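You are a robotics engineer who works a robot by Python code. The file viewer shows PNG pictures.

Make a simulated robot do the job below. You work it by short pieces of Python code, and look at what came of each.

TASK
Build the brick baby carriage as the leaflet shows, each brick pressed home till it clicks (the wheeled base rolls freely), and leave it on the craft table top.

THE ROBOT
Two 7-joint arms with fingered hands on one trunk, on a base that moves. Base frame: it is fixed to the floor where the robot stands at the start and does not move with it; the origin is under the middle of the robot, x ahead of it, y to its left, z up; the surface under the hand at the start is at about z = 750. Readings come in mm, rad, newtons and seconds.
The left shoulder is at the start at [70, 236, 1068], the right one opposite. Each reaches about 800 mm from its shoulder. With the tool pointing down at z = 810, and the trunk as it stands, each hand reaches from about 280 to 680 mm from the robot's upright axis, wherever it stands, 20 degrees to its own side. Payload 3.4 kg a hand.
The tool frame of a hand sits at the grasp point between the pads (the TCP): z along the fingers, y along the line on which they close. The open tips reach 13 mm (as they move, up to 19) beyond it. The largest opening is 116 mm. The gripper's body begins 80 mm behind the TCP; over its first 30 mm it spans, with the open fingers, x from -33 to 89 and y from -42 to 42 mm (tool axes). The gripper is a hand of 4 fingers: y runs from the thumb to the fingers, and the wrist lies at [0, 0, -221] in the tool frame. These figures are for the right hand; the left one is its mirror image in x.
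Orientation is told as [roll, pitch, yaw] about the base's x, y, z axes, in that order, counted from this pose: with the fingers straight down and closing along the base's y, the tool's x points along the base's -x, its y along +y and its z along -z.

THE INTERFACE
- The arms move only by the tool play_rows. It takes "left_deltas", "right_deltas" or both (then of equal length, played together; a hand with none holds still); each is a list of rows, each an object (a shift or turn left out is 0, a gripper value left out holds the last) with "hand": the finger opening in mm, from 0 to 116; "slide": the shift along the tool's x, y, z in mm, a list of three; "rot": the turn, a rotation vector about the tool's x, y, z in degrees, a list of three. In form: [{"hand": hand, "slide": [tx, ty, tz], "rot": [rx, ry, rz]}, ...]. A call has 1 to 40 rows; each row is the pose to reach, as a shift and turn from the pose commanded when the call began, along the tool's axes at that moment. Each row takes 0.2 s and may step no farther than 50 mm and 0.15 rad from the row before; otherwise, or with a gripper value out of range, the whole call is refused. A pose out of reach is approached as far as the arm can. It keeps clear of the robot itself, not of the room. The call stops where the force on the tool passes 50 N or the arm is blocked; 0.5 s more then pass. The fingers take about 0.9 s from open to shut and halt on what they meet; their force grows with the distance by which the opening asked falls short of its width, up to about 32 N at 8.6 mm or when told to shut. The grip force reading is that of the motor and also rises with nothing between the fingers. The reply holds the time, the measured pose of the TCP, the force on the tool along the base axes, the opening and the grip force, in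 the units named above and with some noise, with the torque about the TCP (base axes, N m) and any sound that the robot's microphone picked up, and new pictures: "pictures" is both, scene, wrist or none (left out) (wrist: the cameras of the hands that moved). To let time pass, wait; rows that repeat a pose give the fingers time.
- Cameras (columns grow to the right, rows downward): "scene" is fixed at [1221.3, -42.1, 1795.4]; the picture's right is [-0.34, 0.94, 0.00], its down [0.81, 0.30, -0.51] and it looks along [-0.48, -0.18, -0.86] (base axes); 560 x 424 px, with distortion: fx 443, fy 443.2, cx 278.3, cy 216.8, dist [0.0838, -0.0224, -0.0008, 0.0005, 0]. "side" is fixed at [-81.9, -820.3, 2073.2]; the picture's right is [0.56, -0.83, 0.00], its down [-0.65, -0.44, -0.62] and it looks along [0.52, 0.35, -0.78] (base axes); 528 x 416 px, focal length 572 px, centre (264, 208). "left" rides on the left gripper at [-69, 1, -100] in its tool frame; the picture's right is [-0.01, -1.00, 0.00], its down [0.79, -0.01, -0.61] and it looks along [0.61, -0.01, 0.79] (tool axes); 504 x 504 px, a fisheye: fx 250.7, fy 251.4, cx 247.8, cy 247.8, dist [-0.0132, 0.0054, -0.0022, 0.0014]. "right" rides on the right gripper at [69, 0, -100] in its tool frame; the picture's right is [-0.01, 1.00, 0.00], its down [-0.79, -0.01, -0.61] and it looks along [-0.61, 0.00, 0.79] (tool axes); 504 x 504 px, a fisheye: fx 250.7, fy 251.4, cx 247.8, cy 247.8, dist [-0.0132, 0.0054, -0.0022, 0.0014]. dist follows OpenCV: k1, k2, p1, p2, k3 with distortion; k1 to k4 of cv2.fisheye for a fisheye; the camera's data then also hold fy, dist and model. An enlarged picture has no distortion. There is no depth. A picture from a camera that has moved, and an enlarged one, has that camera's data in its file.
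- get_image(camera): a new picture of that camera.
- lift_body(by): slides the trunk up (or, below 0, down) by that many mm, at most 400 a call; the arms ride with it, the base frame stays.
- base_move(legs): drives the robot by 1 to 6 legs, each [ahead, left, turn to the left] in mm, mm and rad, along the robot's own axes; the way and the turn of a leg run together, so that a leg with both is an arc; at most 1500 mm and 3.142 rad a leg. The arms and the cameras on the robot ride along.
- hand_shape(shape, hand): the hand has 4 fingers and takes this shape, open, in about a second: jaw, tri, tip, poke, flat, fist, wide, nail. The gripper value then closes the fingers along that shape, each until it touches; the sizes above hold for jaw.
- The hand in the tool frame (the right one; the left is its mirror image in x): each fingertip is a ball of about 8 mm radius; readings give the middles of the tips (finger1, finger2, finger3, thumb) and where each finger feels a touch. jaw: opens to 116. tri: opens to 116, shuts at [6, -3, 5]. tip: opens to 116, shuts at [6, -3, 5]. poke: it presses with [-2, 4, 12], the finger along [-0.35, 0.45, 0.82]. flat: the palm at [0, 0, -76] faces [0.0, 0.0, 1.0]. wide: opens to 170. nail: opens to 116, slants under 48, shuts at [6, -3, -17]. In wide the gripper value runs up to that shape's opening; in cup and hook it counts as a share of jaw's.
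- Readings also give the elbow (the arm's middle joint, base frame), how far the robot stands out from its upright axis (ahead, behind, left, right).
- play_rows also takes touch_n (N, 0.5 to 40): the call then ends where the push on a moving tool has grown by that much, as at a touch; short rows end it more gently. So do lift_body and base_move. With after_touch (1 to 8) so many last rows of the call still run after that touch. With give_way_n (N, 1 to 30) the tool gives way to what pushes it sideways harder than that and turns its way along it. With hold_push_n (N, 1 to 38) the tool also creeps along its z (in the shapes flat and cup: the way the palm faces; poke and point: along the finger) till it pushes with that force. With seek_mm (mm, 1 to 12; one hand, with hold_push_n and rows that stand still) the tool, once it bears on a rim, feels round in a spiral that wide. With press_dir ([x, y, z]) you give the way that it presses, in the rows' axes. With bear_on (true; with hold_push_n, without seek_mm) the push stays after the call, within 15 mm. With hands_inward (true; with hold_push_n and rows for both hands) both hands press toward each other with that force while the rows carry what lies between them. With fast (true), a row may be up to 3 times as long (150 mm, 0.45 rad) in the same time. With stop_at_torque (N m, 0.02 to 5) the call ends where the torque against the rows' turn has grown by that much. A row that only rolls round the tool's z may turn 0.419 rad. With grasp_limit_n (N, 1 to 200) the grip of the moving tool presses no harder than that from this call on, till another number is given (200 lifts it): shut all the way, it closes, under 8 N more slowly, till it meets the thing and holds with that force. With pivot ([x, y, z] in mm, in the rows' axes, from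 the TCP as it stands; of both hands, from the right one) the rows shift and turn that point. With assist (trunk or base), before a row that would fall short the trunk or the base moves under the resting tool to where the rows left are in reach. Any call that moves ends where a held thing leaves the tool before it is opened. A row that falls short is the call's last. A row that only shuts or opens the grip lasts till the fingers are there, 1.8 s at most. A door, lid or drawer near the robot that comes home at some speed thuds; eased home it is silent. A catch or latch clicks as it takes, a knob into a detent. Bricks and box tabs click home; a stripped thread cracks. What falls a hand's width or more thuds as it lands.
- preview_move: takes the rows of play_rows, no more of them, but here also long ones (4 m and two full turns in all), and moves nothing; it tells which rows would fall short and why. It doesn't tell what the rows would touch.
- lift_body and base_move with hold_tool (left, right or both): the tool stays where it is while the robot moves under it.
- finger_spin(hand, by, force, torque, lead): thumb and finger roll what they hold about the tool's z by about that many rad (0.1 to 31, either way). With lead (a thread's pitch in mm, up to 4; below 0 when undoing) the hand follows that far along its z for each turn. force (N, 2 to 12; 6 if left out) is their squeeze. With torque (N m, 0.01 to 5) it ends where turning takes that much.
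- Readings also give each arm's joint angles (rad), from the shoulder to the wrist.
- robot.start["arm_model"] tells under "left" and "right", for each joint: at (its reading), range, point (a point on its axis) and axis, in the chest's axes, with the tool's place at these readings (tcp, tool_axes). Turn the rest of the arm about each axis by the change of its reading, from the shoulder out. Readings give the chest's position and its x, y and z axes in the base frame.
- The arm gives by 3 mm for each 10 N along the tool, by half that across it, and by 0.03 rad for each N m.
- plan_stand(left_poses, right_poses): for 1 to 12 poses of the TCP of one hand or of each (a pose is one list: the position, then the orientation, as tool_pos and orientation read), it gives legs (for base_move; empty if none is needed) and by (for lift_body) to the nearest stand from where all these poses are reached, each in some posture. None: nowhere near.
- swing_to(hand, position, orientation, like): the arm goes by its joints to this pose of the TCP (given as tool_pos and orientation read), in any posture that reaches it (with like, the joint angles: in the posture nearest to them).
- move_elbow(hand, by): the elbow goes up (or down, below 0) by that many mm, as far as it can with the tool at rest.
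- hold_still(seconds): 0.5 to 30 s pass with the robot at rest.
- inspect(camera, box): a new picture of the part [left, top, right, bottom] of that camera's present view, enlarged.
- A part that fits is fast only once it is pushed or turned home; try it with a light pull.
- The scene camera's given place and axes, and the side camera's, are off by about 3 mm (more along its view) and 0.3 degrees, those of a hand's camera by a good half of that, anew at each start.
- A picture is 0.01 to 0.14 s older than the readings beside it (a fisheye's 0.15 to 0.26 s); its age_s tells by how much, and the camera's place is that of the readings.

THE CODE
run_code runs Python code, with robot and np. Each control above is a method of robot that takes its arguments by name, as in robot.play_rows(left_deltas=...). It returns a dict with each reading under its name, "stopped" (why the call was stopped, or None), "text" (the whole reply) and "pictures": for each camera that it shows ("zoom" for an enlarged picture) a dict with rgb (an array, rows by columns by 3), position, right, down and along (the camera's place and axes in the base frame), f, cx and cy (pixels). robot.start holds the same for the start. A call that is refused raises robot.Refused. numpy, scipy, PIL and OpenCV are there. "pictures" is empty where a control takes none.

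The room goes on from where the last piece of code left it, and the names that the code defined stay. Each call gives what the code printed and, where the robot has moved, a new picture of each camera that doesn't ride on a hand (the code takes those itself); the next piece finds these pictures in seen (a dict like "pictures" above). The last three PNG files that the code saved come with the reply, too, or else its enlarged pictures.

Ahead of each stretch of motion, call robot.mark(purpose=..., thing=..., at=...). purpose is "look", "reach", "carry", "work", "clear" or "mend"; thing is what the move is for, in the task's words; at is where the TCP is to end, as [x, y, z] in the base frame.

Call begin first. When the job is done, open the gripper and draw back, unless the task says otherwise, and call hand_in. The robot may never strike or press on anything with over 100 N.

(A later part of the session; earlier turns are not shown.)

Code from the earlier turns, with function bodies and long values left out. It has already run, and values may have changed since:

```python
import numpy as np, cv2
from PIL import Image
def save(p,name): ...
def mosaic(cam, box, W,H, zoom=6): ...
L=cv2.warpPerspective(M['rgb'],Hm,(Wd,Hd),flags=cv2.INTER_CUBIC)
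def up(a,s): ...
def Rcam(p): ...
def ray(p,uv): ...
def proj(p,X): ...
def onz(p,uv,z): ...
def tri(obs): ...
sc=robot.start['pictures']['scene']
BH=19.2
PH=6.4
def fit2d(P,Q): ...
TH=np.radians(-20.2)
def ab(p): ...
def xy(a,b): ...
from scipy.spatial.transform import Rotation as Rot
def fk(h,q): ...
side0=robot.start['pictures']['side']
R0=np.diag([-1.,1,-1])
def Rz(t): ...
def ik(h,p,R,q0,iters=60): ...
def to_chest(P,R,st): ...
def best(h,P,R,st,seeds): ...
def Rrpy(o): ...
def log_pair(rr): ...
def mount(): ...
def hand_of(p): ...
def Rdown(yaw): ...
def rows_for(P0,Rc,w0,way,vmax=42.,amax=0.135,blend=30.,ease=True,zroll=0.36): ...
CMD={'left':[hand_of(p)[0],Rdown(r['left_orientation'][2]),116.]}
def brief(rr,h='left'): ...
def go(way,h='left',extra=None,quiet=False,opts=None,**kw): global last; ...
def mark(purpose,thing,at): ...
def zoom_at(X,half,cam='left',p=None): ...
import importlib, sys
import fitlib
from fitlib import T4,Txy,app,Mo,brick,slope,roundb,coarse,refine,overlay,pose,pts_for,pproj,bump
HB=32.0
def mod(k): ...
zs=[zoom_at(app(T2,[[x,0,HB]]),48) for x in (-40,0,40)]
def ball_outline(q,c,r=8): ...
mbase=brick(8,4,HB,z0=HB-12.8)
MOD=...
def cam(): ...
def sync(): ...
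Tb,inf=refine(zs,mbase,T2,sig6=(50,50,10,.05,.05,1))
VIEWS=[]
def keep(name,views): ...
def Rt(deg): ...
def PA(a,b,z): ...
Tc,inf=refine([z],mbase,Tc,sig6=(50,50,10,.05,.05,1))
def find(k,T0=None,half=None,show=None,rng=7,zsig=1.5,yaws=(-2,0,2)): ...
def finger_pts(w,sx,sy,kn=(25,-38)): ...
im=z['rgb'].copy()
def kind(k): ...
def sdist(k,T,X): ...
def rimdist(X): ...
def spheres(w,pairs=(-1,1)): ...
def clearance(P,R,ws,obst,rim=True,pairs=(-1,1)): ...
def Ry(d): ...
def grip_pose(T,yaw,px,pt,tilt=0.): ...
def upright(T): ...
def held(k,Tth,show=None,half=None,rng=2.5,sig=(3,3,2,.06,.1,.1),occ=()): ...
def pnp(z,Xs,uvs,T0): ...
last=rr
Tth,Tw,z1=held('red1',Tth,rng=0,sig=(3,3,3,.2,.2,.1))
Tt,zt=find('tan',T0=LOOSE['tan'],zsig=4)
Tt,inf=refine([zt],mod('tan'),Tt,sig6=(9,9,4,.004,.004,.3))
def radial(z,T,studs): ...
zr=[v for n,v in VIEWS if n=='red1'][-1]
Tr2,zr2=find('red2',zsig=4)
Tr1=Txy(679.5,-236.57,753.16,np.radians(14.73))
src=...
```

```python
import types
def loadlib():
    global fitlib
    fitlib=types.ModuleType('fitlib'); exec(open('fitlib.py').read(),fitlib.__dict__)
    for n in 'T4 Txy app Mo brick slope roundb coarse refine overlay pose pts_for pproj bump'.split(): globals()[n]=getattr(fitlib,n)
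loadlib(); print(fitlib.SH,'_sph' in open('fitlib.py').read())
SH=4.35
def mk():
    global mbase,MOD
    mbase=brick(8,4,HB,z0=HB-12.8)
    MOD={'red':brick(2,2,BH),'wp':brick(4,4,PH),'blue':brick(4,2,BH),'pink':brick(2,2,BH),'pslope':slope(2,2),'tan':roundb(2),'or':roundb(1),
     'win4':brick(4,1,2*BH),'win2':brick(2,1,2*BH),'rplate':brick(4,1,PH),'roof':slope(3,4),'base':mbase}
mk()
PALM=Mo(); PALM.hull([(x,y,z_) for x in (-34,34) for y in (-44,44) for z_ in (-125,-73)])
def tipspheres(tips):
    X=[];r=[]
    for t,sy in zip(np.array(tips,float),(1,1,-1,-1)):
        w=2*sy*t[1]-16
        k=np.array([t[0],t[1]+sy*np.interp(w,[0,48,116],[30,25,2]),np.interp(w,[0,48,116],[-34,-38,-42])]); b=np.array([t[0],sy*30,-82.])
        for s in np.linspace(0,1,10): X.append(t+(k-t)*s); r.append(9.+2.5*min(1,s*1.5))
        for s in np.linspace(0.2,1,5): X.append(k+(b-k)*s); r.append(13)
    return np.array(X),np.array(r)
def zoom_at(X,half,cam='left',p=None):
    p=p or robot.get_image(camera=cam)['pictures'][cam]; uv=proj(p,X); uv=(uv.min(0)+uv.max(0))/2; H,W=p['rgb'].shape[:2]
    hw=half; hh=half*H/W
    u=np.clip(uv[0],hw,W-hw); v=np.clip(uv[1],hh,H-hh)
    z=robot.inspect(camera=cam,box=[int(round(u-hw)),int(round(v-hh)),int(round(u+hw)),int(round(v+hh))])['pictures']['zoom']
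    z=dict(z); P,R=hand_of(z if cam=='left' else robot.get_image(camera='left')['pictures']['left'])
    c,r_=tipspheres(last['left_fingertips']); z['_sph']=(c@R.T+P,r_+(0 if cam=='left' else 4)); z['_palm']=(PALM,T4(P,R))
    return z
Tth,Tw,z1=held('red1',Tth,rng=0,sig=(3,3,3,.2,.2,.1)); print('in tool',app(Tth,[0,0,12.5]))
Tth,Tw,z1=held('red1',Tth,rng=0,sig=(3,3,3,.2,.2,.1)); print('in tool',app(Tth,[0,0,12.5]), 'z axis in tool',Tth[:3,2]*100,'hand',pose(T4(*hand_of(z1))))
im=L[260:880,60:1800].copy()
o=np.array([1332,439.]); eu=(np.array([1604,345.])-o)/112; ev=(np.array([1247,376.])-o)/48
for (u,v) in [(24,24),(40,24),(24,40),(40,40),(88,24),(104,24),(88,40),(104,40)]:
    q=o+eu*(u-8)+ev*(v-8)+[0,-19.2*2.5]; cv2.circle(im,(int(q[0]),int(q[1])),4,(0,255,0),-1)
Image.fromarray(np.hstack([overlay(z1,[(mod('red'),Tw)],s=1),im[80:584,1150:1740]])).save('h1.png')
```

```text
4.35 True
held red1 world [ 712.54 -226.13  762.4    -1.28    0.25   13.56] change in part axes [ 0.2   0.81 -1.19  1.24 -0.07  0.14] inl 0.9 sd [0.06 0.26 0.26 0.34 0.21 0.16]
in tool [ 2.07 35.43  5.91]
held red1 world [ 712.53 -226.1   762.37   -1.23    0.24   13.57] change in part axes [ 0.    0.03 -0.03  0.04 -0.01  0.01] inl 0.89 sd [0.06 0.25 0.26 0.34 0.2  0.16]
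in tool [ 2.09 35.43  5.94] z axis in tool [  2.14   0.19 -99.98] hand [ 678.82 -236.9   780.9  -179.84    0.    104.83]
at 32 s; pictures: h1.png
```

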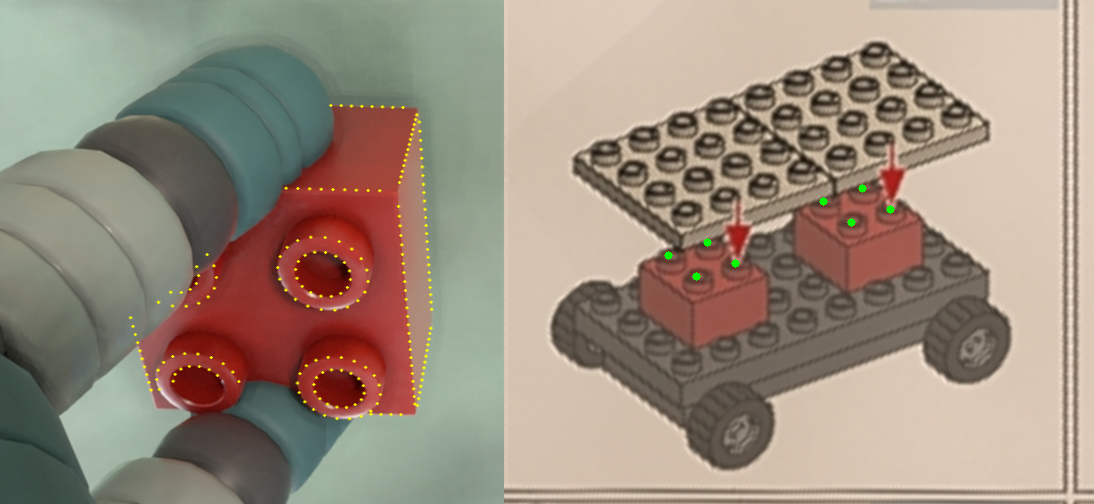

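```python
def C(u,v,z,yaw=0): return Txy(u-64,v-32,HB+z,np.radians(yaw))
Z1=BH; Z2=Z1+PH; Z3=Z2+BH
PLACED={}
def carmodel():
    m=Mo().merge(mbase,np.eye(4))
    for k,T in PLACED.items(): m.merge(mod(k),T)
    return m
CAR=Txy(*Tc[:2,3],749.,np.radians(pose(Tc)[5])); mcar=carmodel()
def see_car(near,occ=(),rng=5,yaws=(-1.5,0,1.5),halfs=(110,62),quiet=False):
    global CAR
    p=cam(); vs=[zoom_at(near,h_,p=p) for h_ in halfs]
    T1=coarse(vs[:1],mcar,CAR,rng=rng,yaws=yaws,zs=(-2,0,2),occ=occ) if rng else CAR
    T2,inf=refine(vs,mcar,T1,Tp=upright(CAR),sig6=(50,50,5,.01,.01,1),occ=occ)
    if not quiet: print('car',pose(T2),'moved',CAR[:3,:3].T@(T2[:3,3]-CAR[:3,3]),'inl',inf['inl'],'n',inf['n'],'sd',inf['sd'])
    CAR=T2; return vs
def measure(k,Tt,rng=5,hrng=0,sig=(2,2,2,.1,.1,.1),show=True,name='h1.png',**kw):
    """held part against its place; returns its pose in the target's axes"""
    global Tth,Hnow
    Tth,Tw,zh=held(k,Tth,rng=hrng,sig=sig); Hnow=T4(*hand_of(zh))
    vs=see_car(app(CAR@Tt,[[0,0,6]]),occ=[(mod(k),Tw)],rng=rng,**kw)
    E=np.linalg.inv(CAR@Tt)@Tw; print('ERR part vs place (x,y,z,rx,ry,rz)',pose(E))
    if show: Image.fromarray(np.hstack([overlay(vs[0],[(mcar,CAR),(mod(k),Tw)],s=1),overlay(zh,[(mod(k),Tw),(mcar,CAR)],s=1)])).save(name)
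    return E
def hand_for(Tt,dz,level=True):
    """hand pose that puts the held part dz over its place"""
    W=CAR@Tt@Txy(0,0,dz)
    if level: H=W@np.linalg.inv(Tth)
    else:
        Wn=Hnow@Tth; dy=np.radians(pose(np.linalg.inv(Wn)@W)[5]); R=Rz(dy)@Hnow[:3,:3]; H=T4(W[:3,3]-R@Tth[:3,3],R)
    return H[:3,3],H[:3,:3]
def set_sym(Tt,Rh):
    """turn the target by quarter turns so the hand ends near Rh"""
    return min([Tt@Txy(0,0,0,a*np.pi/2) for a in range(4)],key=lambda T:Rot.from_matrix((CAR@T@np.linalg.inv(Tth))[:3,:3]@Rh.T).magnitude())
P,R=sync(); Hnow=T4(P,R)
Tt=set_sym(C(96,32,0),Rt(8))
G,RG=hand_for(Tt,17,level=False)
mark('carry','red 2x2 brick',G-[0,0,17])
rr=go([(P+[0,0,45],R,None),(G+[0,0,22],RG,None),(G,RG,None)],opts=dict(vmax=32,blend=20))
E=measure('red1',Tt,rng=7)
```

```text
stopped=None | clock=34.7 | tool_pos=[503.4, -374.4, 817.1] | orientation=[-0.005, 0.003, -0.194] | force=[0.2, -0.8, -0.3] | wrist_torque=[-0.01, 0.0, -0.03] | gripper_width=55.8 | grasp_force=0.0 | fingertips=[[-19.4, 36.0, 5.1], [19.2, 36.1, 5.0], [19.1, -36.8, 5.2], [-18.4, -35.9, 4.9]]
   >> left_touch: [[-16.2, 36.7, 3.4], [16.1, 39.5, 0.9], -, -] / left joints allow a turn about the tool's z of: [3.316, -2.618]
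   rows 12 cam-hand [ 500.33 -375.55  818.56] off cmd [-2.15 -0.42  2.03] rot(deg) [ 0.03  0.21 -0.11] q [1.648, 0.607, -1.749, 1.567, -1.508, 1.431, 0.403] chest z 1064.1
held red1 world [ 505.68 -340.96  800.14   -1.53    0.69   77.98] change in part axes [-0.35 -0.44  0.11 -0.52  0.4   0.42] inl 0.89 sd [0.25 0.12 0.26 0.22 0.35 0.17]
car [ 497.25 -375.44  747.86    0.01   -0.21   77.66] moved [-4.72  2.46 -1.14] inl 0.83 n 1263 sd [0.1  0.12 0.12 0.18 0.12 0.07]
ERR part vs place (x,y,z,rx,ry,rz) [ 3.68 -0.85 20.15 -1.55  0.9   0.33]
at 35 s; pictures: scene, side, h1.png
```

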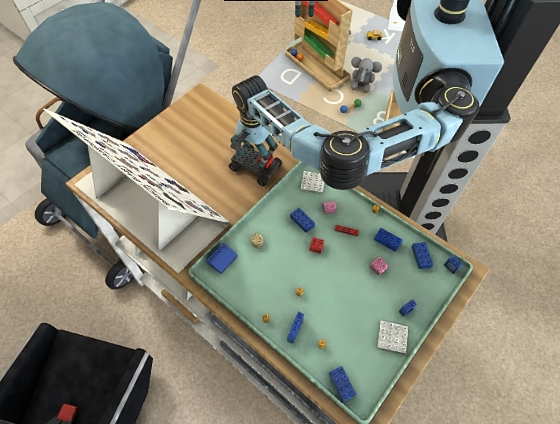

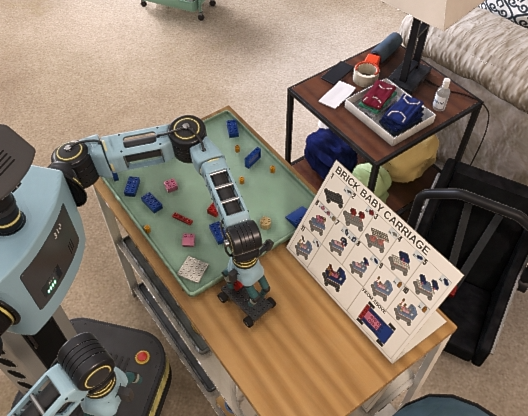

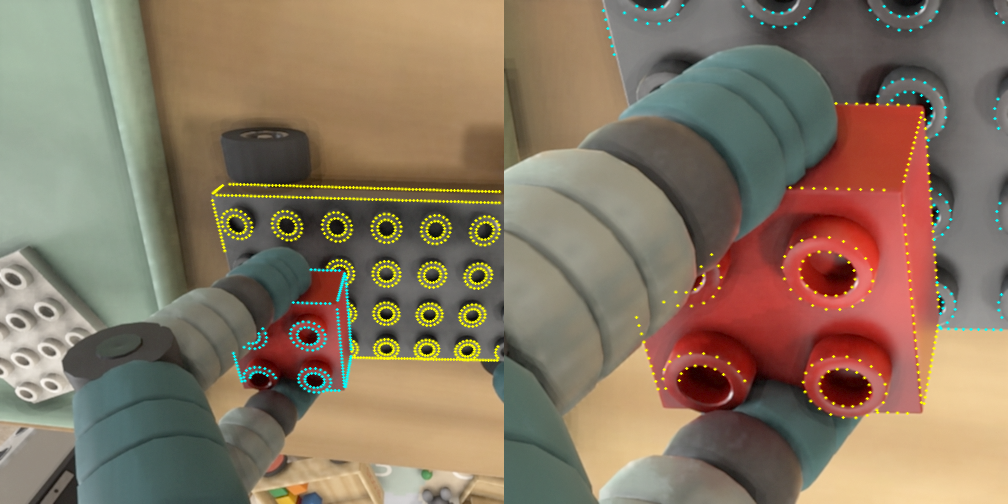

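```python
def step_to(Tt,dz,level=True,**kw):
    CMD['left'][0]=Hnow[:3,3].copy(); CMD['left'][1]=Hnow[:3,:3].copy()
    G,RG=hand_for(Tt,dz,level)
    return go([(G,RG,None)],opts=dict(vmax=kw.pop('vmax',8)),**kw)
rr=step_to(Tt,7.0)
E=measure('red1',Tt,rng=2.5,yaws=(0,))
```

```text
stopped=None | clock=36.3 | tool_pos=[502.1, -378.1, 803.2] | orientation=[0.013, 0.024, -0.202] | force=[-0.1, -0.7, 0.0] | wrist_torque=[0.02, -0.02, 0.0] | gripper_width=56.1 | grasp_force=0.1 | fingertips=[[-19.4, 36.0, 5.1], [18.7, 36.4, 4.1], [19.1, -36.8, 5.2], [-18.4, -35.9, 4.9]]
   >> left_touch: [[-15.6, 38.3, 0.5], [15.6, 38.7, 2.8], -, -] / left joints allow a turn about the tool's z of: [3.316, -2.618]
   rows 3 cam-hand [ 501.03 -379.37  803.56] off cmd [ 2.1  -0.09 -1.22] rot(deg) [-0.08 -0.29 -0.04] q [1.614, 0.579, -1.752, 1.51, -1.499, 1.417, 0.363] chest z 1064.1
held red1 world [ 506.03 -343.91  786.15    0.65    0.07   76.96] change in part axes [ 0.47  0.36  0.42  0.93  0.26 -0.65] inl 0.91 sd [0.24 0.12 0.25 0.22 0.34 0.17]
car [ 498.41 -375.16  747.21   -0.1     0.09   77.87] moved [ 0.52 -1.07 -0.64] inl 0.75 n 1129 sd [0.1  0.11 0.11 0.16 0.11 0.07]
ERR part vs place (x,y,z,rx,ry,rz) [ 0.09 -0.96  6.98  0.75 -0.02 -0.91]
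at 36 s; pictures: scene, side, h1.png
```

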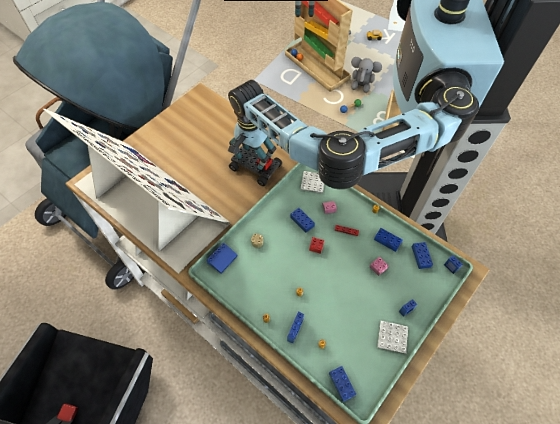

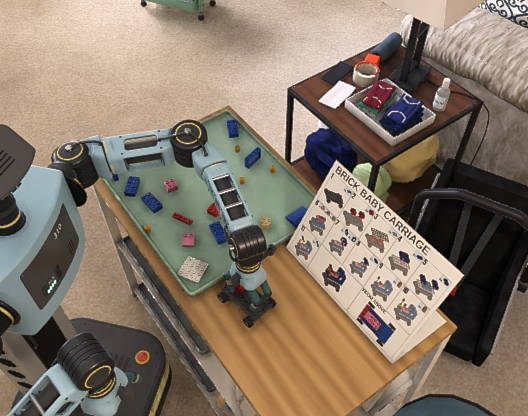

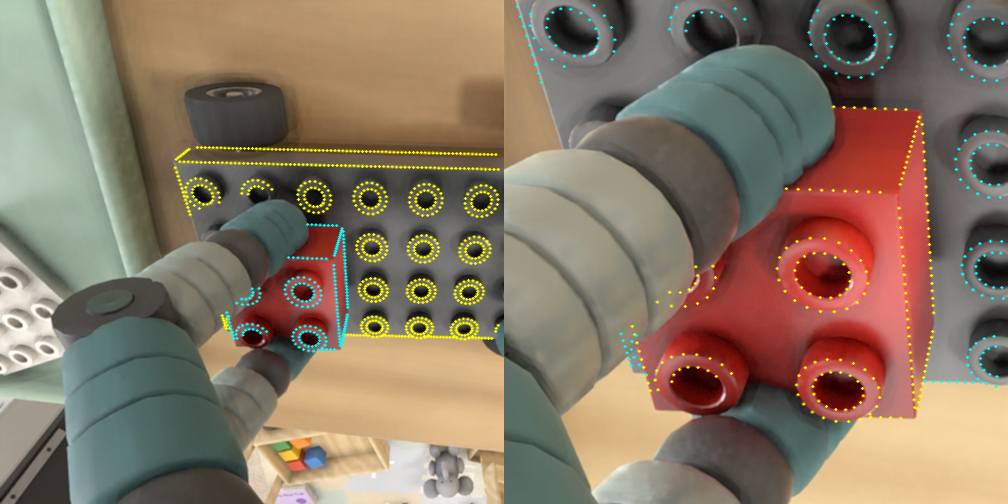

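```python
CMD['left'][0]=Hnow[:3,3].copy(); CMD['left'][1]=Hnow[:3,:3].copy()
G1,RG=hand_for(Tt,5.3,False); G2,_=hand_for(Tt,-3,False)
mark('work','red 2x2 brick',G2+[0,0,3])
rr=go([(G1,RG,None),(G2,RG,None)],opts=dict(vmax=1.2,blend=0,ease=False),touch_n=8)
E=measure('red1',Tt,rng=2.5,yaws=(0,))
```

```text
stopped=stopped in row 7 (left hand): the force on the tool changed by as much as was asked; the commanded pose now lies on the row's line, as far along as the tool got | clock=38.3 | tool_pos=[501.8, -379.9, 799.9] | orientation=[0.004, 0.018, -0.181] | force=[0.5, 0.2, 2.7] | wrist_torque=[-0.11, -0.01, -0.02] | gripper_width=56.4 | grasp_force=0.1 | fingertips=[[-19.4, 36.0, 5.1], [19.5, 36.1, 4.9], [19.1, -36.8, 5.2], [-17.7, -35.7, 5.2]]
   >> left_touch: [[-15.4, 38.2, 2.5], [16.7, 38.9, 0.9], -, [-21.6, -39.8, 13.7]] / left joints allow a turn about the tool's z of: [3.316, -2.618] / stopped in row 7 (left hand): the force on the tool changed by as much as was asked; the commanded pose now lies on the row's line, as far along as the tool got
   rows 9 cam-hand [ 501.5  -380.07  799.59] off cmd [ 0.85 -0.71  6.01] rot(deg) [-0.5  -0.38  0.26] q [1.611, 0.579, -1.754, 1.515, -1.513, 1.407, 0.393] chest z 1064.0
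held red1 world [ 505.98 -344.72  782.01    0.19    0.32   78.26] change in part axes [-0.04 -0.09  0.11  0.01 -0.15  0.13] inl 0.9 sd [0.24 0.11 0.25 0.21 0.34 0.17]
car [ 499.54 -375.66  746.26   -0.21   -0.03   77.68] moved [-0.25 -1.21 -0.96] inl 0.76 n 1096 sd [0.1  0.1  0.11 0.14 0.11 0.07]
ERR part vs place (x,y,z,rx,ry,rz) [-0.37  0.19  3.73  0.39  0.35  0.59]
at 38 s; pictures: scene, side, h1.png
```

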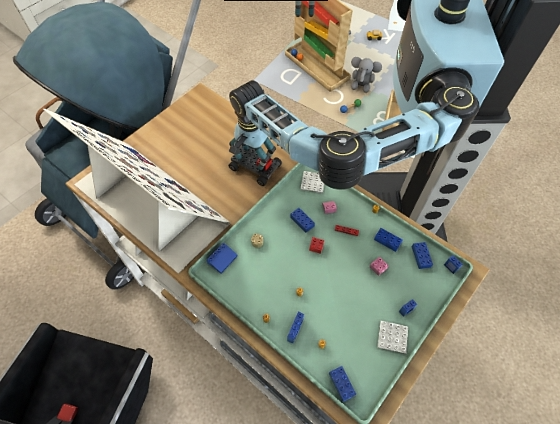

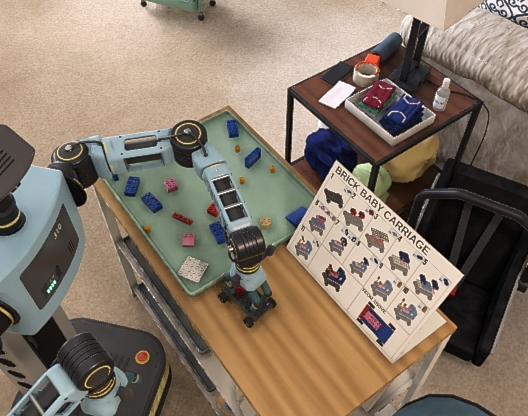

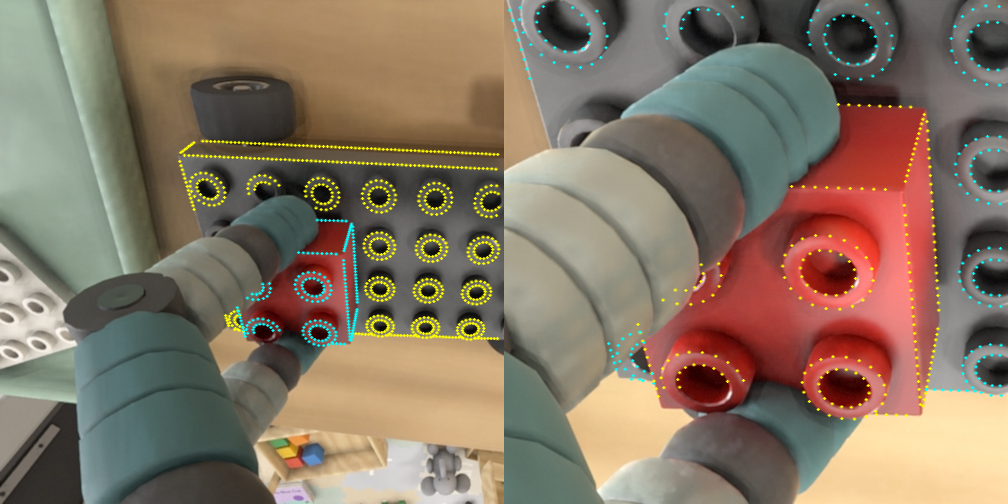

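```python
mark('mend','red 2x2 brick',last['right_tool_pos'])
rr=robot.hand_shape(shape='poke',hand='right'); last=rr; brief(rr,'right'); print(rr['right_joint angles'],rr['right_elbow'], rr['left_force'])
pr=robot.get_image(camera='right')['pictures']['right']
Pr=np.array(rr['right_tool_pos'])
qc=robot.inspect(camera='scene',box=[235,0,365,98])['pictures']['zoom']
print(proj(sc,Pr),proj(side0,Pr))
uv=proj(side0,Pr+[0,0,30])[0]
Image.fromarray(np.hstack([pr['rgb'],np.asarray(up(qc['rgb'],1).resize((666,504)))])).save('h1.png')
```

```text
stopped=None | clock=40.0 | tool_pos=[69.0, -384.6, 1006.5] | orientation=[0.002, 0.002, -1.215] | force=[-0.9, 0.1, 0.1] | wrist_torque=[0.01, 0.01, 0.0] | gripper_width=0.0 | grasp_force=0.2 | fingertips=[[18.6, 10.6, -17.1], [-19.2, 11.6, -19.6], [-19.1, -12.0, -19.0], [3.1, 3.3, 6.1]]
   >> left_touch: [[-16.6, 38.5, 2.8], [15.5, 38.5, 3.8], -, [-21.9, -38.9, 12.4]]
[1.651, 1.185, -1.103, 2.082, -1.257, 2.019, 2.546] [-190.7, -291.5, 1087.0] [-1.7, -0.8, 2.0]
[[304.64  -4.42]] [[115.1  408.21]]
at 40 s; pictures: scene, side, h1.png
```

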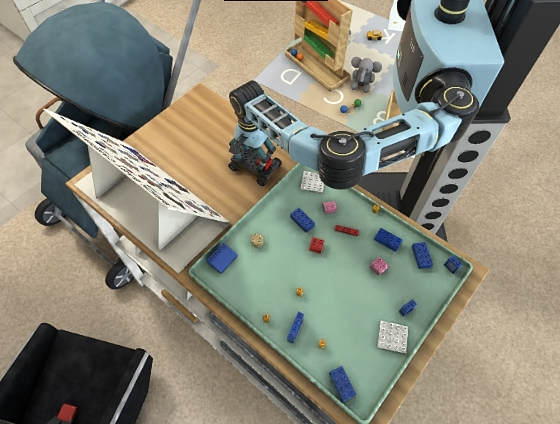

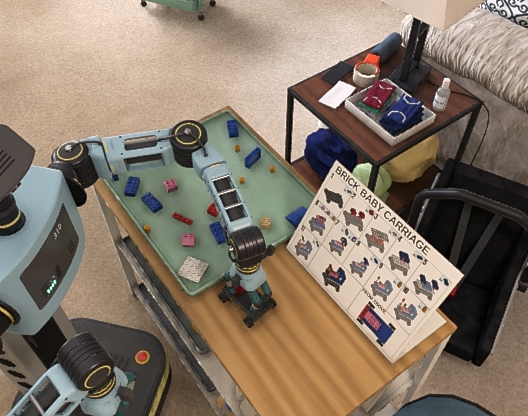

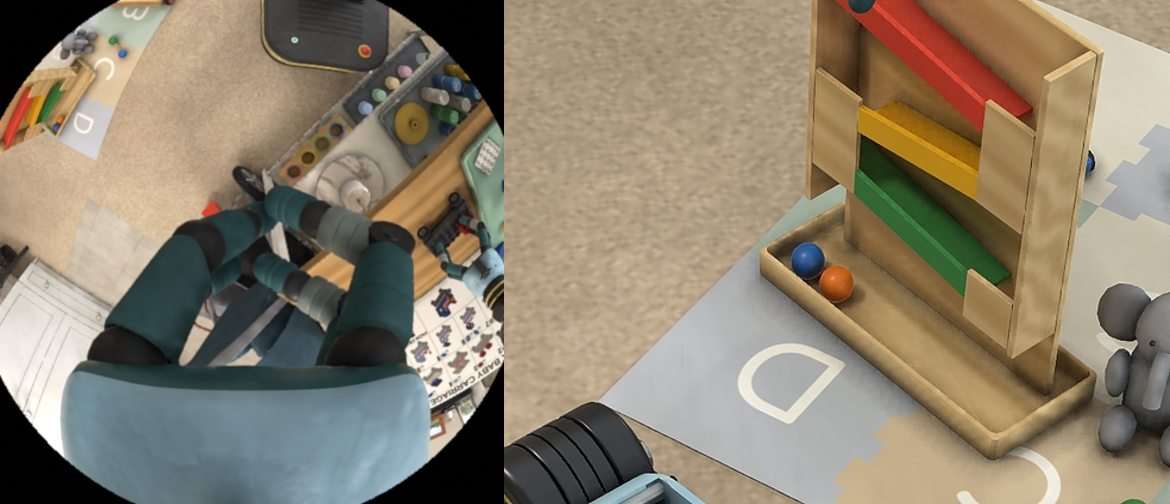

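```python
def seg(a,b,r0,r1,n): 
    s=np.linspace(0,1,n)[:,None]; return np.array(a,float)*(1-s)+np.array(b,float)*s, r0+(r1-r0)*s[:,0]
def cat(l): return np.vstack([a for a,b in l]),np.concatenate([b for a,b in l])
def body_spheres(sx):  # sx=+1 right, -1 left
    l=[(np.array([(x,y,z_) for x in (-18,0,18) for y in (-27,-9,9,27) for z_ in (-91,-108)],float),np.full(24,17.))]
    l+=[seg((0,0,-130),(0,0,-175),38,38,3),seg((0,0,-200),(0,0,-225),55,58,2),seg((sx*35,0,-125),(sx*75,0,-108),12,20,4),seg((-sx*46,0,-125),(-sx*46,0,-160),22,22,3)]
    return cat(l)
def poke_spheres():
    l=[seg((3.1,3.3,6.1),(15,-28,-32),8,10.5,9),seg((15,-28,-32),(19,-30,-82),11,12,5)]
    for t in [(18.6,10.6,-17.1),(-19.2,11.6,-19.6),(-19.1,-12,-19)]:
        sy=np.sign(t[1]); k=(t[0],sy*55,-44); l+=[seg(t,k,8.5,11.5,8),seg(k,(t[0],sy*30,-82),11.5,12,5)]
    return cat(l+[body_spheres(1)])
def chest_of(rr): return np.array(rr['chest position']),np.array(rr['chest axes']).T
def arm_spheres(h,q,rr):
    c,Rc=chest_of(rr); pts=fk(h,q)[2]@Rc.T+c
    return cat([seg(pts[1],pts[3],55,60,6),seg(pts[3],pts[5],55,50,7)])
def left_spheres(rr):
    P,R=hand_of(cam()); X,r_=tipspheres(rr['left_fingertips']); X,r_=cat([(X,r_-1),body_spheres(-1)])
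    return cat([(X@R.T+P,r_),arm_spheres('left',rr['left_joint angles'],rr)])
def ssd(A,B): return (np.linalg.norm(A[0][:,None]-B[0][None],axis=2)-A[1][:,None]-B[1][None]).min()
MT=np.array([-70.8,1.3,-102.3])
Tth=T4(MT-np.array([-69,1.3,-100.]))@Tth
CAR=bump(CAR,np.zeros(6))
E=measure('red1',Tt,rng=2.5,yaws=(0,),show=False); Tw=Hnow@Tth; print('brick in tool',app(Tth,[[0,0,0],[0,0,19.2]]))
LS=left_spheres(last); PS=poke_spheres(); TIP=np.array([3.1,3.3,6.1]); ztab=CAR[2,3]
def Rfrom(az,el,roll):
    """tool z points along table direction az, el below the horizontal"""
    return Rz(TH+np.radians(az))@Rot.from_euler('y',-(90-el),degrees=True).as_matrix()@Rz(np.radians(roll))@R0
res=[]
ctr=app(Tw,[0,0,BH]); eu=CAR[:3,0]; ev=CAR[:3,1]
for du,dv in [(0,0),(-4,0),(-8,0),(-4,4),(-8,4)]:
    tip=ctr+eu*du+ev*dv+[0,0,11]
    for az in range(-60,91,10):
        for el in (10,20,30,40,50):
            for roll in range(-180,180,15):
                R=Rfrom(az,el,roll); P=tip-R@TIP; X=PS[0]@R.T+P
                c1=ssd((X,PS[1]),LS); c2=(X[:,2]-PS[1]).min()-ztab
                if c1<-3 or c2<8: continue
                c3=min((sdist('base',CAR,X)-PS[1]).min(),(sdist('red',Tw,X[3:])-PS[1][3:]).min())
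                res.append((min(c1,c3+2),c1,c2,c3,du,dv,az,el,roll))
res.sort(reverse=True)
for r_ in res[:14]: print(np.round(r_,1))
for du in (0,-4): print(du,[np.round(r_,1) for r_ in res if r_[4]==du and r_[5]==0][:4])
Image.new('RGB',(8,8)).save('none.png')
```

```text
held red1 world [ 505.25 -344.38  782.35    0.02    0.06   77.36] change in part axes [ 0.06  0.09 -0.11 -0.2  -0.28 -0.85] inl 0.94 sd [0.24 0.11 0.25 0.21 0.34 0.17]
car [ 498.71 -375.86  747.05   -0.16   -0.02   77.48] moved [-0.37  0.76  0.79] inl 0.76 n 1137 sd [0.09 0.11 0.11 0.15 0.11 0.07]
ERR part vs place (x,y,z,rx,ry,rz) [ 0.17  0.34  3.29  0.18  0.08 -0.12]
brick in tool [[-0.05 35.55 15.6 ]
 [ 0.29 35.66 -3.6 ]]
[  2.4   2.4  18.8   1.2  -8.    4.   40.   20.  105. ]
[ 0.8  0.8 11.8  0.4 -8.   4.  30.  10.  90. ]
[  0.5   0.5  18.8   1.1  -4.    4.   40.   20.  105. ]
[ -0.1  -0.1  11.2   1.4  -8.    4.   30.   10.  135. ]
[-0.4 -0.4  9.6  1.7 -8.   4.  30.  10.  75. ]
[ -1.3  -1.3  11.2   1.4  -4.    4.   30.   10.  135. ]
[ -1.4  -1.4  18.8  -1.7  -8.    0.   40.   20.  105. ]
[-1.5 -1.5  9.6  1.2 -4.   4.  30.  10.  75. ]
[-1.6 -1.6 11.8  0.4 -4.   4.  30.  10.  90. ]
[ -1.6  -1.6  18.6   8.7  -8.    4.   30.   20.  120. ]
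[-1.6 -1.6  9.6 -2.1 -4.   4.  40.  10.  75. ]
[ -1.7  -1.7  11.2   3.7  -8.    4.   20.   10.  135. ]
[ -2.   -2.   18.6   1.3  -4.    4.   40.   20.  120. ]
[ -2.   -2.   18.8   8.1  -8.    4.   30.   20.  105. ]
0 [array([ -2.6,  -2.6,  48.8,   4.7,   0. ,   0. , -30. ,  30. , 165. ]), array([-5.9, -2.7, 11.8, -7.9,  0. ,  0. , 40. , 10. , 90. ]), array([-11.6,   0.8,  11.8, -13.6,   0. ,   0. ,  50. ,  10. ,  90. ]), array([-17.8,  -2.2,  11.8, -19.8,   0. ,   0. ,  60. ,  10. ,  90. ])]
-4 [array([ -2.4,  -2.4,  38.3,  -0.7,  -4. ,   0. , -40. ,  20. , 165. ]), array([  -2.5,   -2.5,   53.7,    5. ,   -4. ,    0. ,  -30. ,   40. , -165. ]), array([ -2.7,  -2.7,  18.8,  -1.7,  -4. ,   0. ,  40. ,  20. , 105. ]), array([-5.9, -0.4, 11.8, -7.9, -4. ,  0. , 40. , 10. , 90. ])]
at 40 s; pictures: none.png
```

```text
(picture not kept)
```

```python
CMD['left'][0]=Hnow[:3,3].copy(); CMD['left'][1]=Hnow[:3,:3].copy()
piv=Tw[:3,3].copy(); ax=Hnow[:3,0]
def about(ang,dz):
    Q=Rot.from_rotvec(ax*np.radians(ang)).as_matrix(); return piv+Q@(Hnow[:3,3]-piv)+[0,0,dz],Q@Hnow[:3,:3]
sg=1 if about(5,0)[0][2]>Hnow[2,3] else -1
A1=about(sg*5,-1.5); A2=about(sg*5,-10)
mark('work','red 2x2 brick',A1[0]+[0,0,-2])
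rr=go([(*A1,None),(*A2,None)],opts=dict(vmax=1.2,amax=0.03,blend=0,ease=False),touch_n=16)
E=measure('red1',Tt,rng=2.5,yaws=(0,),hrng=2,sig=(3,3,3,.2,.2,.1)); print('brick in tool',app(Tth,[[0,0,0]]))
```

```text
stopped=stopped in row 10 (left hand): the force on the tool changed by as much as was asked; the commanded pose now lies on the row's line, as far along as the tool got | clock=42.8 | tool_pos=[502.2, -378.1, 800.8] | orientation=[-0.064, 0.021, -0.191] | force=[0.6, -1.2, 3.7] | wrist_torque=[0.11, -0.13, -0.05] | gripper_width=56.0 | grasp_force=0.2 | fingertips=[[-19.1, 35.9, 4.9], [18.8, 37.3, 6.0], [19.1, -36.8, 5.2], [-18.3, -35.8, 5.4]]
   >> left_touch: [[-17.9, 39.8, 8.9], [16.2, 41.0, 6.5], -, -] / left joints allow a turn about the tool's z of: [3.316, -2.443] / stopped in row 10 (left hand): the force on the tool changed by as much as was asked; the commanded pose now lies on the row's line, as far along as the tool got
   rows 10 cam-hand [ 498.52 -377.61  798.71] off cmd [-0.84  0.4   7.88] rot(deg) [ 1.13 -0.02 -0.57] q [1.609, 0.641, -1.747, 1.602, -1.553, 1.349, 0.412] chest z 1063.9
held red1 world [ 505.12 -342.61  781.17   -0.37    1.79   77.14] change in part axes [ 1.1  -0.1   0.35 -0.45 -2.15  0.26] inl 0.92 sd [0.25 0.1  0.27 0.22 0.35 0.17]
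car [ 498.7  -374.28  747.19   -0.21    0.44   77.64] moved [1.54 0.35 0.14] inl 0.77 n 1162 sd [0.09 0.09 0.1  0.13 0.1  0.06]
ERR part vs place (x,y,z,rx,ry,rz) [ 0.05  0.39  2.23 -0.16  1.35 -0.49]
brick in tool [[-0.19 36.65 15.26]]
at 43 s; pictures: scene, side, h1.png
```

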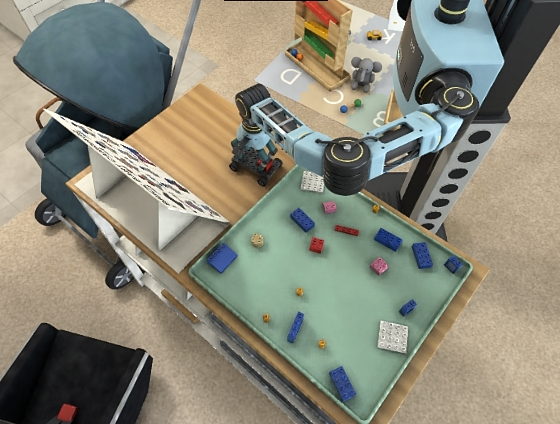

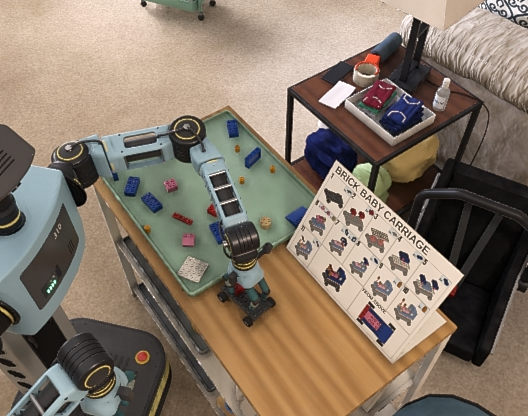

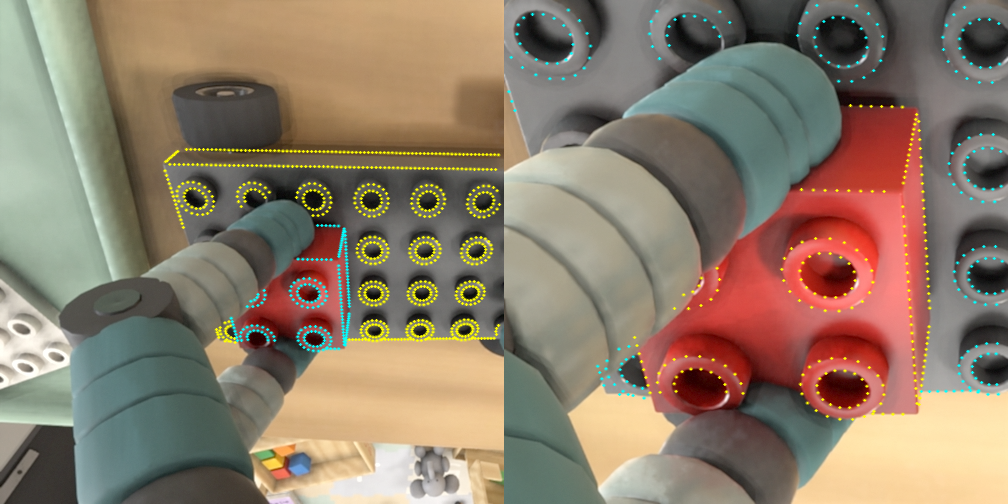

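```python
Tw=Hnow@Tth; LS=left_spheres(last); ctr=app(Tw,[0,0,BH])
near=np.linalg.norm(LS[0]-ctr,axis=1)<420; LSn=(LS[0][near],LS[1][near])
def jaw_spheres(w,sx=1):
    tips=[(19,w/2+8,5),(-19,w/2+8,5),(-19,-w/2-8,5),(19,-w/2-8,5)]
    X,r_=tipspheres(tips); return cat([(X,r_-1),body_spheres(sx)]),np.array(tips,float)
res=[]
for w in (116,80):
  JS,tips=jaw_spheres(w)
  for fi in range(4):
    other=np.ones(len(JS[1]),bool); other[fi*15:fi*15+3]=False
    for az in range(-50,61,10):
        for el in (15,25,35,45):
            for roll in range(-180,180,15):
                R=Rfrom(az,el,roll); X0=(JS[0]-tips[fi])@R.T
                if (X0[:,2]-JS[1]).min()+ctr[2]+11-ztab<10: continue
                for du,dv in [(0,0),(-4,0),(-8,0)]:
                    X=X0+ctr+eu*du+ev*dv+[0,0,11]
                    c1=ssd((X,JS[1]),LSn)
                    if c1<-1: continue
                    c3=min((sdist('base',CAR,X)-JS[1]).min(),(sdist('red',Tw,X[other])-JS[1][other]).min())
                    res.append((min(c1,c3+3),c1,c3,w,fi,du,dv,az,el,roll))
res.sort(reverse=True)
for du in (0,-4,-8):
    for r_ in [q for q in res if q[5]==du][:7]: print(np.round(r_,1))
```

```text
[  1.7   2.8  -1.3  80.    3.    0.    0.   40.   15.  -30. ]
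[  1.7   1.9  -1.3  80.    3.    0.    0.   50.   15.  -30. ]
[  1.6   1.6  -0.1  80.    1.    0.    0.   30.   15.  165. ]
[  1.6   1.6  -0.1  80.    3.    0.    0.   30.   15.  -15. ]
[  1.3   1.3   0.9 116.    3.    0.    0.   50.   15.  -30. ]
[  1.3   1.3   0.9 116.    3.    0.    0.   40.   15.  -30. ]
[  1.2   1.2  -1.2  80.    3.    0.    0.   30.   15.  -30. ]
[  4.    4.3   1.  116.    3.   -4.    0.   40.   15.  -30. ]
[  3.1   4.6   0.1  80.    3.   -4.    0.   30.   15.  -15. ]
[  3.    3.2   0.   80.    3.   -4.    0.   20.   15.  -15. ]
[  3.    3.2   0.   80.    1.   -4.    0.   20.   15.  165. ]
[  2.8   2.8   1.2 116.    3.   -4.    0.   30.   15.  -15. ]
[  2.8   2.8   1.2 116.    1.   -4.    0.   30.   15.  165. ]
[  2.8   2.8   0.1  80.    1.   -4.    0.   30.   15.  165. ]
[  5.3   5.4   2.3  80.    3.   -8.    0.   40.   15.  -15. ]
[  5.2   5.5   2.2 116.    1.   -8.    0.   40.   15.  165. ]
[  5.2   5.5   2.2 116.    3.   -8.    0.   40.   15.  -15. ]
[  5.   5.   2. 116.   3.  -8.   0.  40.  15. -30.]
[  4.9   5.4   1.9 116.    2.   -8.    0.   30.   15.  165. ]
[  4.8   5.    1.8  80.    3.   -8.    0.   10.   25.  -30. ]
[  4.7   6.1   1.7 116.    3.   -8.    0.   30.   15.  -15. ]
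at 43 s; pictures: none, as the robot has not moved
```

```python
JS,tips=jaw_spheres(116); fi=1; other=np.ones(len(JS[1]),bool); other[fi*15:fi*15+3]=False
res=[]
for az in range(20,56,5):
    for el in (12,16,20,24):
        for roll in range(145,185,5):
            R=Rfrom(az,el,roll); X0=(JS[0]-tips[fi])@R.T
            for du,dv in [(-4,0),(-5,3),(-6,0),(-8,0)]:
                X=X0+ctr+eu*du+ev*dv+[0,0,10]
                c1=ssd((X,JS[1]),LSn); c3=(sdist('red',Tw,X[other])-JS[1][other]).min()
                res.append((min(c1,c3+3),c1,c3,(X[:,2]-JS[1]).min()-ztab,du,dv,az,el,roll))
res.sort(reverse=True)
for key in [(-4,0),(-5,3),(-6,0),(-8,0)]:
    for r_ in [q for q in res if q[4:6]==key][:3]: print(np.round(r_,1))
CMD['right']=[np.array(last['right_tool_pos']),Rrpy(last['right_orientation']),116.]
RP=Rfrom(35,18,160); tipgoal=ctr+eu*-6+[0,0,10]; PP=tipgoal-RP@tips[fi]
pre=PP-RP[:,2]*75+[0,0,12]
wayR=[(pre-RP[:,2]*50+[0,0,45],RP,None),(pre,RP,None)]
rows=rows_for(*CMD['right'],wayR); print(len(rows), ab(pre),pre[2])
print(robot.preview_move(right_deltas=rows+rows_for(*CMD['right'],[(PP,RP,None)])[-1:])['text'])
```

```text
[  3.3   3.3   0.4  55.3  -4.    0.   35.   16.  165. ]
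[  3.    3.    0.4  55.3  -4.    0.   40.   16.  165. ]
[  2.6   2.6  -0.4  55.3  -4.    0.   50.   12.  160. ]
[  3.7   3.8   0.7  55.3  -5.    3.   55.   12.  160. ]
[  3.7   3.7   0.7  55.3  -5.    3.   55.   12.  165. ]
[  3.6   3.8   0.6  55.3  -5.    3.   50.   12.  165. ]
[  3.8   4.4   0.8  55.3  -6.    0.   40.   16.  165. ]
[  3.7   4.9   0.7  55.3  -6.    0.   35.   16.  165. ]
[  3.6   4.    0.6  55.3  -6.    0.   30.   16.  170. ]
[  4.6   4.6   1.9  55.3  -8.    0.   55.   12.  165. ]
[  4.5   5.3   1.5  55.3  -8.    0.   40.   16.  165. ]
[  4.4   5.5   1.4  55.3  -8.    0.   50.   12.  165. ]
20 [ 509.02 -143.48] 885.5312059649908
every row is in reach
right fingertips at the last pose, as now bent (base frame): [[486.0, -313.0, 869.0], [472.0, -305.0, 835.0], [468.0, -280.0, 843.0], [502.0, -291.0, 848.0]]
at 43 s; pictures: scene, side
```

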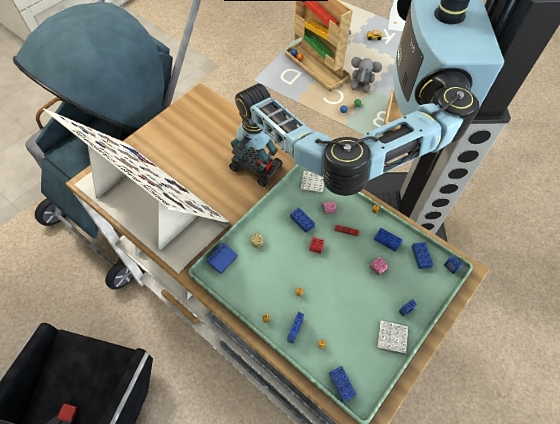

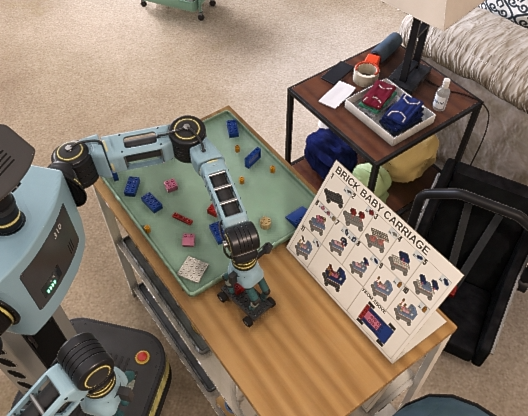

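```python
RP=Rfrom(37,16,165); tipgoal=ctr+eu*-5.5+[0,0,10]; PP=tipgoal-RP@tips[fi]
for back in (0,10,20,30,45,60,110):
    P_=PP-RP[:,2]*back+[0,0,4]; X=JS[0]@RP.T+P_; print(back,round(ssd((X,JS[1]),LS),1),end='; ')
pre=PP-RP[:,2]*60+[0,0,5]
mark('mend','red 2x2 brick',PP)
rr=robot.hand_shape(shape='jaw',hand='right'); last=rr
CMD['right']=[np.array(rr['right_tool_pos']),Rrpy(rr['right_orientation']),116.]
rr=go([(pre-RP[:,2]*60+[0,0,40],RP,None),(pre,RP,None)],h='right')
print(rr['right_joint angles'],rr['right_elbow'],rr['left_force'],rr['chest position'], 'off',np.array(rr['right_tool_pos'])-pre, np.degrees(Rot.from_matrix(Rrpy(rr['right_orientation'])@RP.T).as_rotvec()))
pr=robot.get_image(camera='right')['pictures']['right']; pl=cam()
zr_=zoom_at(ctr,110,cam='right')
Image.fromarray(np.hstack([zr_['rgb'],pl['rgb']])).save('h1.png')
```

```text
0 2.4; 10 2.6; 20 3.3; 30 4.0; 45 4.9; 60 7.8; 110 35.4; stopped=None | clock=49.1 | tool_pos=[436.7, -306.4, 865.2] | orientation=[-0.735, 1.192, 2.664] | force=[0.8, -0.7, 0.1] | wrist_torque=[-0.01, 0.05, -0.01] | gripper_width=115.2 | grasp_force=0.1 | fingertips=[[19.5, 66.0, 5.0], [-19.4, 66.1, 5.0], [-19.9, -65.9, 5.0], [19.1, -66.1, 3.6]]
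   >> left_touch: [[-17.3, 39.2, 8.7], [15.4, 40.3, 7.0], -, -] / right joints allow a turn about the tool's z of: [0.873, -6.283]
[1.593, 0.599, -2.037, 1.878, 0.531, 0.248, 2.672] [-45.5, -363.6, 1056.9] [-0.3, 0.5, 5.1] [195.5, 54.5, 1067.2] off [ 0.23 -0.12 -2.14] [-0.03 -0.09  0.07]
at 49 s; pictures: scene, side, h1.png
```

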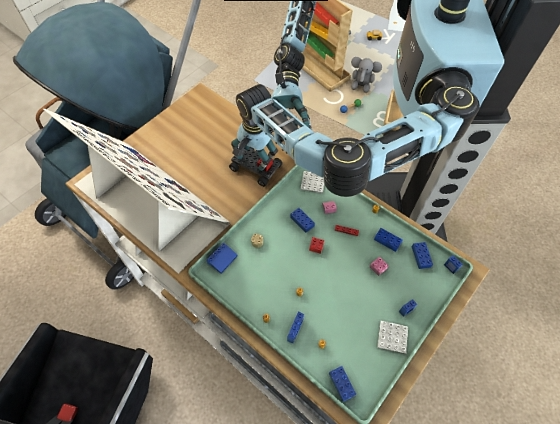

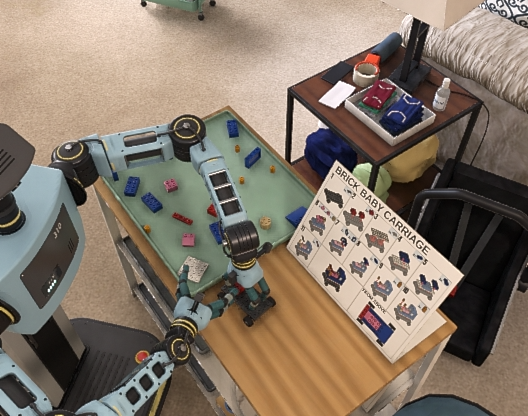

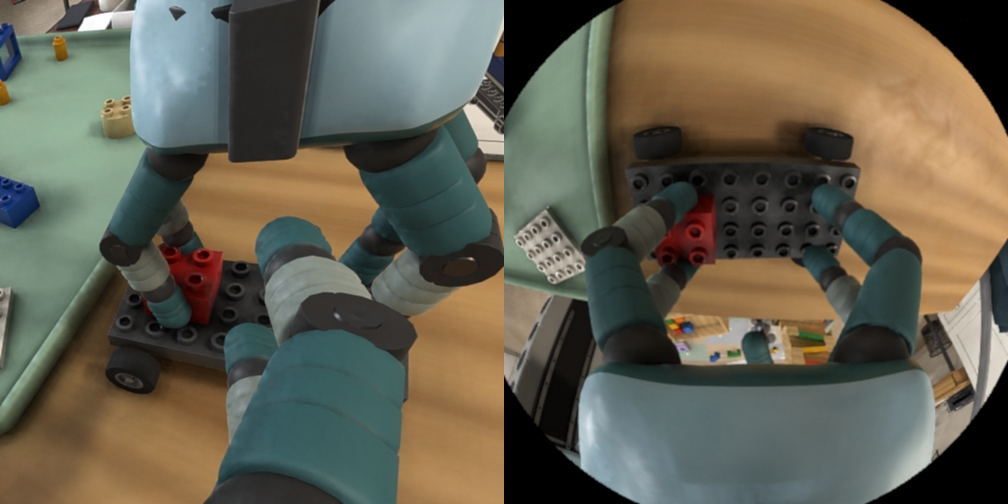

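```python
Pl,Rl=hand_of(cam())
for uv in [(230,161),(296,158)]:
    d_=ray(zr_,uv)[0]; o=Rl.T@(zr_['position']-Pl); d_=Rl.T@d_
    print([ (x_,np.round(o+d_*(x_-o[0])/d_[0],0)) for x_ in (50,58,66)])
Tq=coarse([zr_],mcar,CAR,rng=5,yaws=(0,),zs=(-3,-1.5,0,1.5,3),occ=[(mod('red'),Tw)])
zr2=zoom_at(ctr+eu*10,52,cam='right')
mb=Mo().merge(mcar,np.eye(4)).merge(mod('red'),np.linalg.inv(CAR)@Tw)
Tq,inf=refine([zr2],mb,Tq,Tp=CAR,sig6=(9,9,9,.005,.005,.005)); print(pose(Tq),pose(CAR),inf)
PRm,RRm=np.array(last['right_tool_pos']),Rrpy(last['right_orientation'])
print('right cam in tool',RRm.T@(pr['position']-PRm))
MTr=np.array([69,0,-100.]); Prc=pr['position']-RRm@MTr; print('right hand by camera',Prc,'reading',PRm)
im=overlay(zr2,[(mb,Tq)],s=1); zf=zoom_at(Prc+RRm@np.array([0,66,5.]),70,cam='right'); im2=(255*(zf['rgb']/255.)**.7).astype(np.uint8)
for t in last['right_fingertips'][:2]:
    for u in ball_outline(zf,Prc+RRm@np.array(t)): cv2.circle(im2,(int(u[0]),int(u[1])),1,(255,255,0),-1)
Image.fromarray(np.hstack([im,im2])).save('h1.png')
X=JS[0]@RP.T+PP+[0,0,4]; Xl=(X-Pl)@Rl; print('upper finger in left tool frame',np.round(Xl[[0,4,9,12]],0))
```

```text
[(50, array([ 50.,   9., -98.])), (58, array([  58.,    7., -103.])), (66, array([  66.,    6., -108.]))]
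[(50, array([ 50.,  -4., -98.])), (58, array([  58.,   -4., -103.])), (66, array([  66.,   -5., -108.]))]
[ 502.49 -371.08  750.55    0.09   -0.03   77.92] [ 498.7  -374.28  747.19   -0.21    0.44   77.64] {'n': 543, 'inl': 0.69, 'sd': array([0.22, 0.09, 0.22, 0.14, 0.15, 0.1 ])}
right cam in tool [  69.32    0.23 -101.17]
right hand by camera [ 435.77 -307.    865.76] reading [ 436.7 -306.4  865.2]
upper finger in left tool frame [[-12.  23. -52.]
 [  6.  12. -56.]
 [ 28.  -1. -62.]
 [ 57.   8. -74.]]
at 49 s; pictures: h1.png
```

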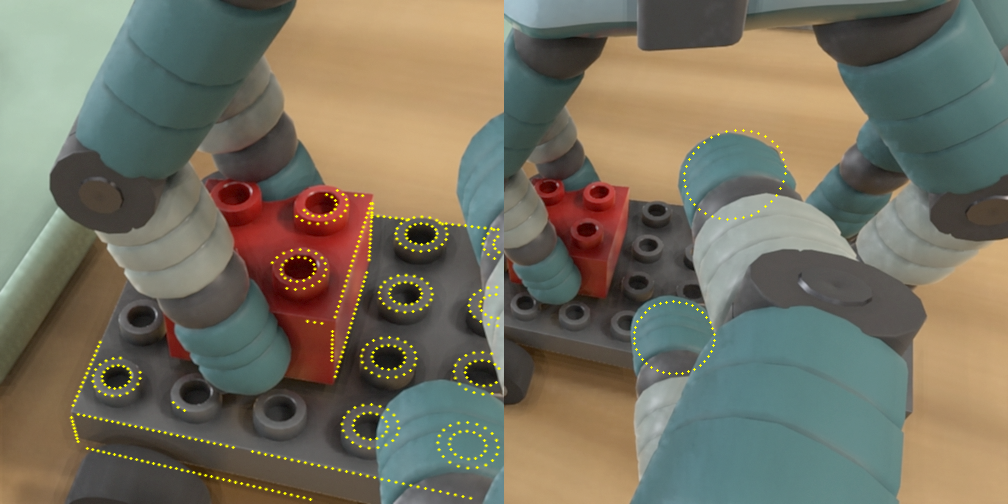

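```python
dR=Tq[:3,3]-CAR[:3,3]
CMD['right'][0]=Prc.copy()
G=PP+dR-RP[:,2]*14+[0,0,4]
rr=go([(G,RP,None)],h='right',opts=dict(vmax=8),touch_n=3); print(rr['left_force'])
def look_both(name='h1.png'):
    z=zoom_at(ctr+[0,0,10],70); zr2=zoom_at(ctr+dR+[0,0,5],60,cam='right')
    Image.fromarray(np.hstack([z['rgb'],zr2['rgb']])).save(name); return z,zr2
z,zr2=look_both()
E=measure('red1',Tt,rng=2,yaws=(0,),show=False)
```

```text
stopped=None | clock=52.0 | tool_pos=[484.0, -290.2, 858.3] | orientation=[-0.735, 1.192, 2.664] | force=[0.9, 0.0, -0.1] | wrist_torque=[0.02, 0.05, 0.03] | gripper_width=115.2 | grasp_force=0.1 | fingertips=[[19.5, 66.0, 5.0], [-19.4, 66.1, 5.0], [-19.9, -65.9, 5.0], [19.1, -66.1, 3.6]]
   >> left_touch: [[-18.8, 39.0, 9.0], [15.8, 40.6, 7.0], -, -] / right joints allow a turn about the tool's z of: [0.873, -6.283]
[0.5, -0.4, 4.9]
held red1 world [ 505.19 -342.77  782.22    0.14    1.08   78.38] change in part axes [-0.44 -0.2   0.09  0.28 -1.2   1.06] inl 0.93 sd [0.25 0.1  0.27 0.21 0.36 0.16]
car [ 499.2  -374.13  747.82   -0.19   -0.02   78.46] moved [ 0.25 -0.45  0.62] inl 0.79 n 1149 sd [0.09 0.09 0.1  0.13 0.1  0.06]
ERR part vs place (x,y,z,rx,ry,rz) [-0.06  0.29  2.39  0.33  1.1  -0.08]
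at 52 s; pictures: scene, side, h1.png
```

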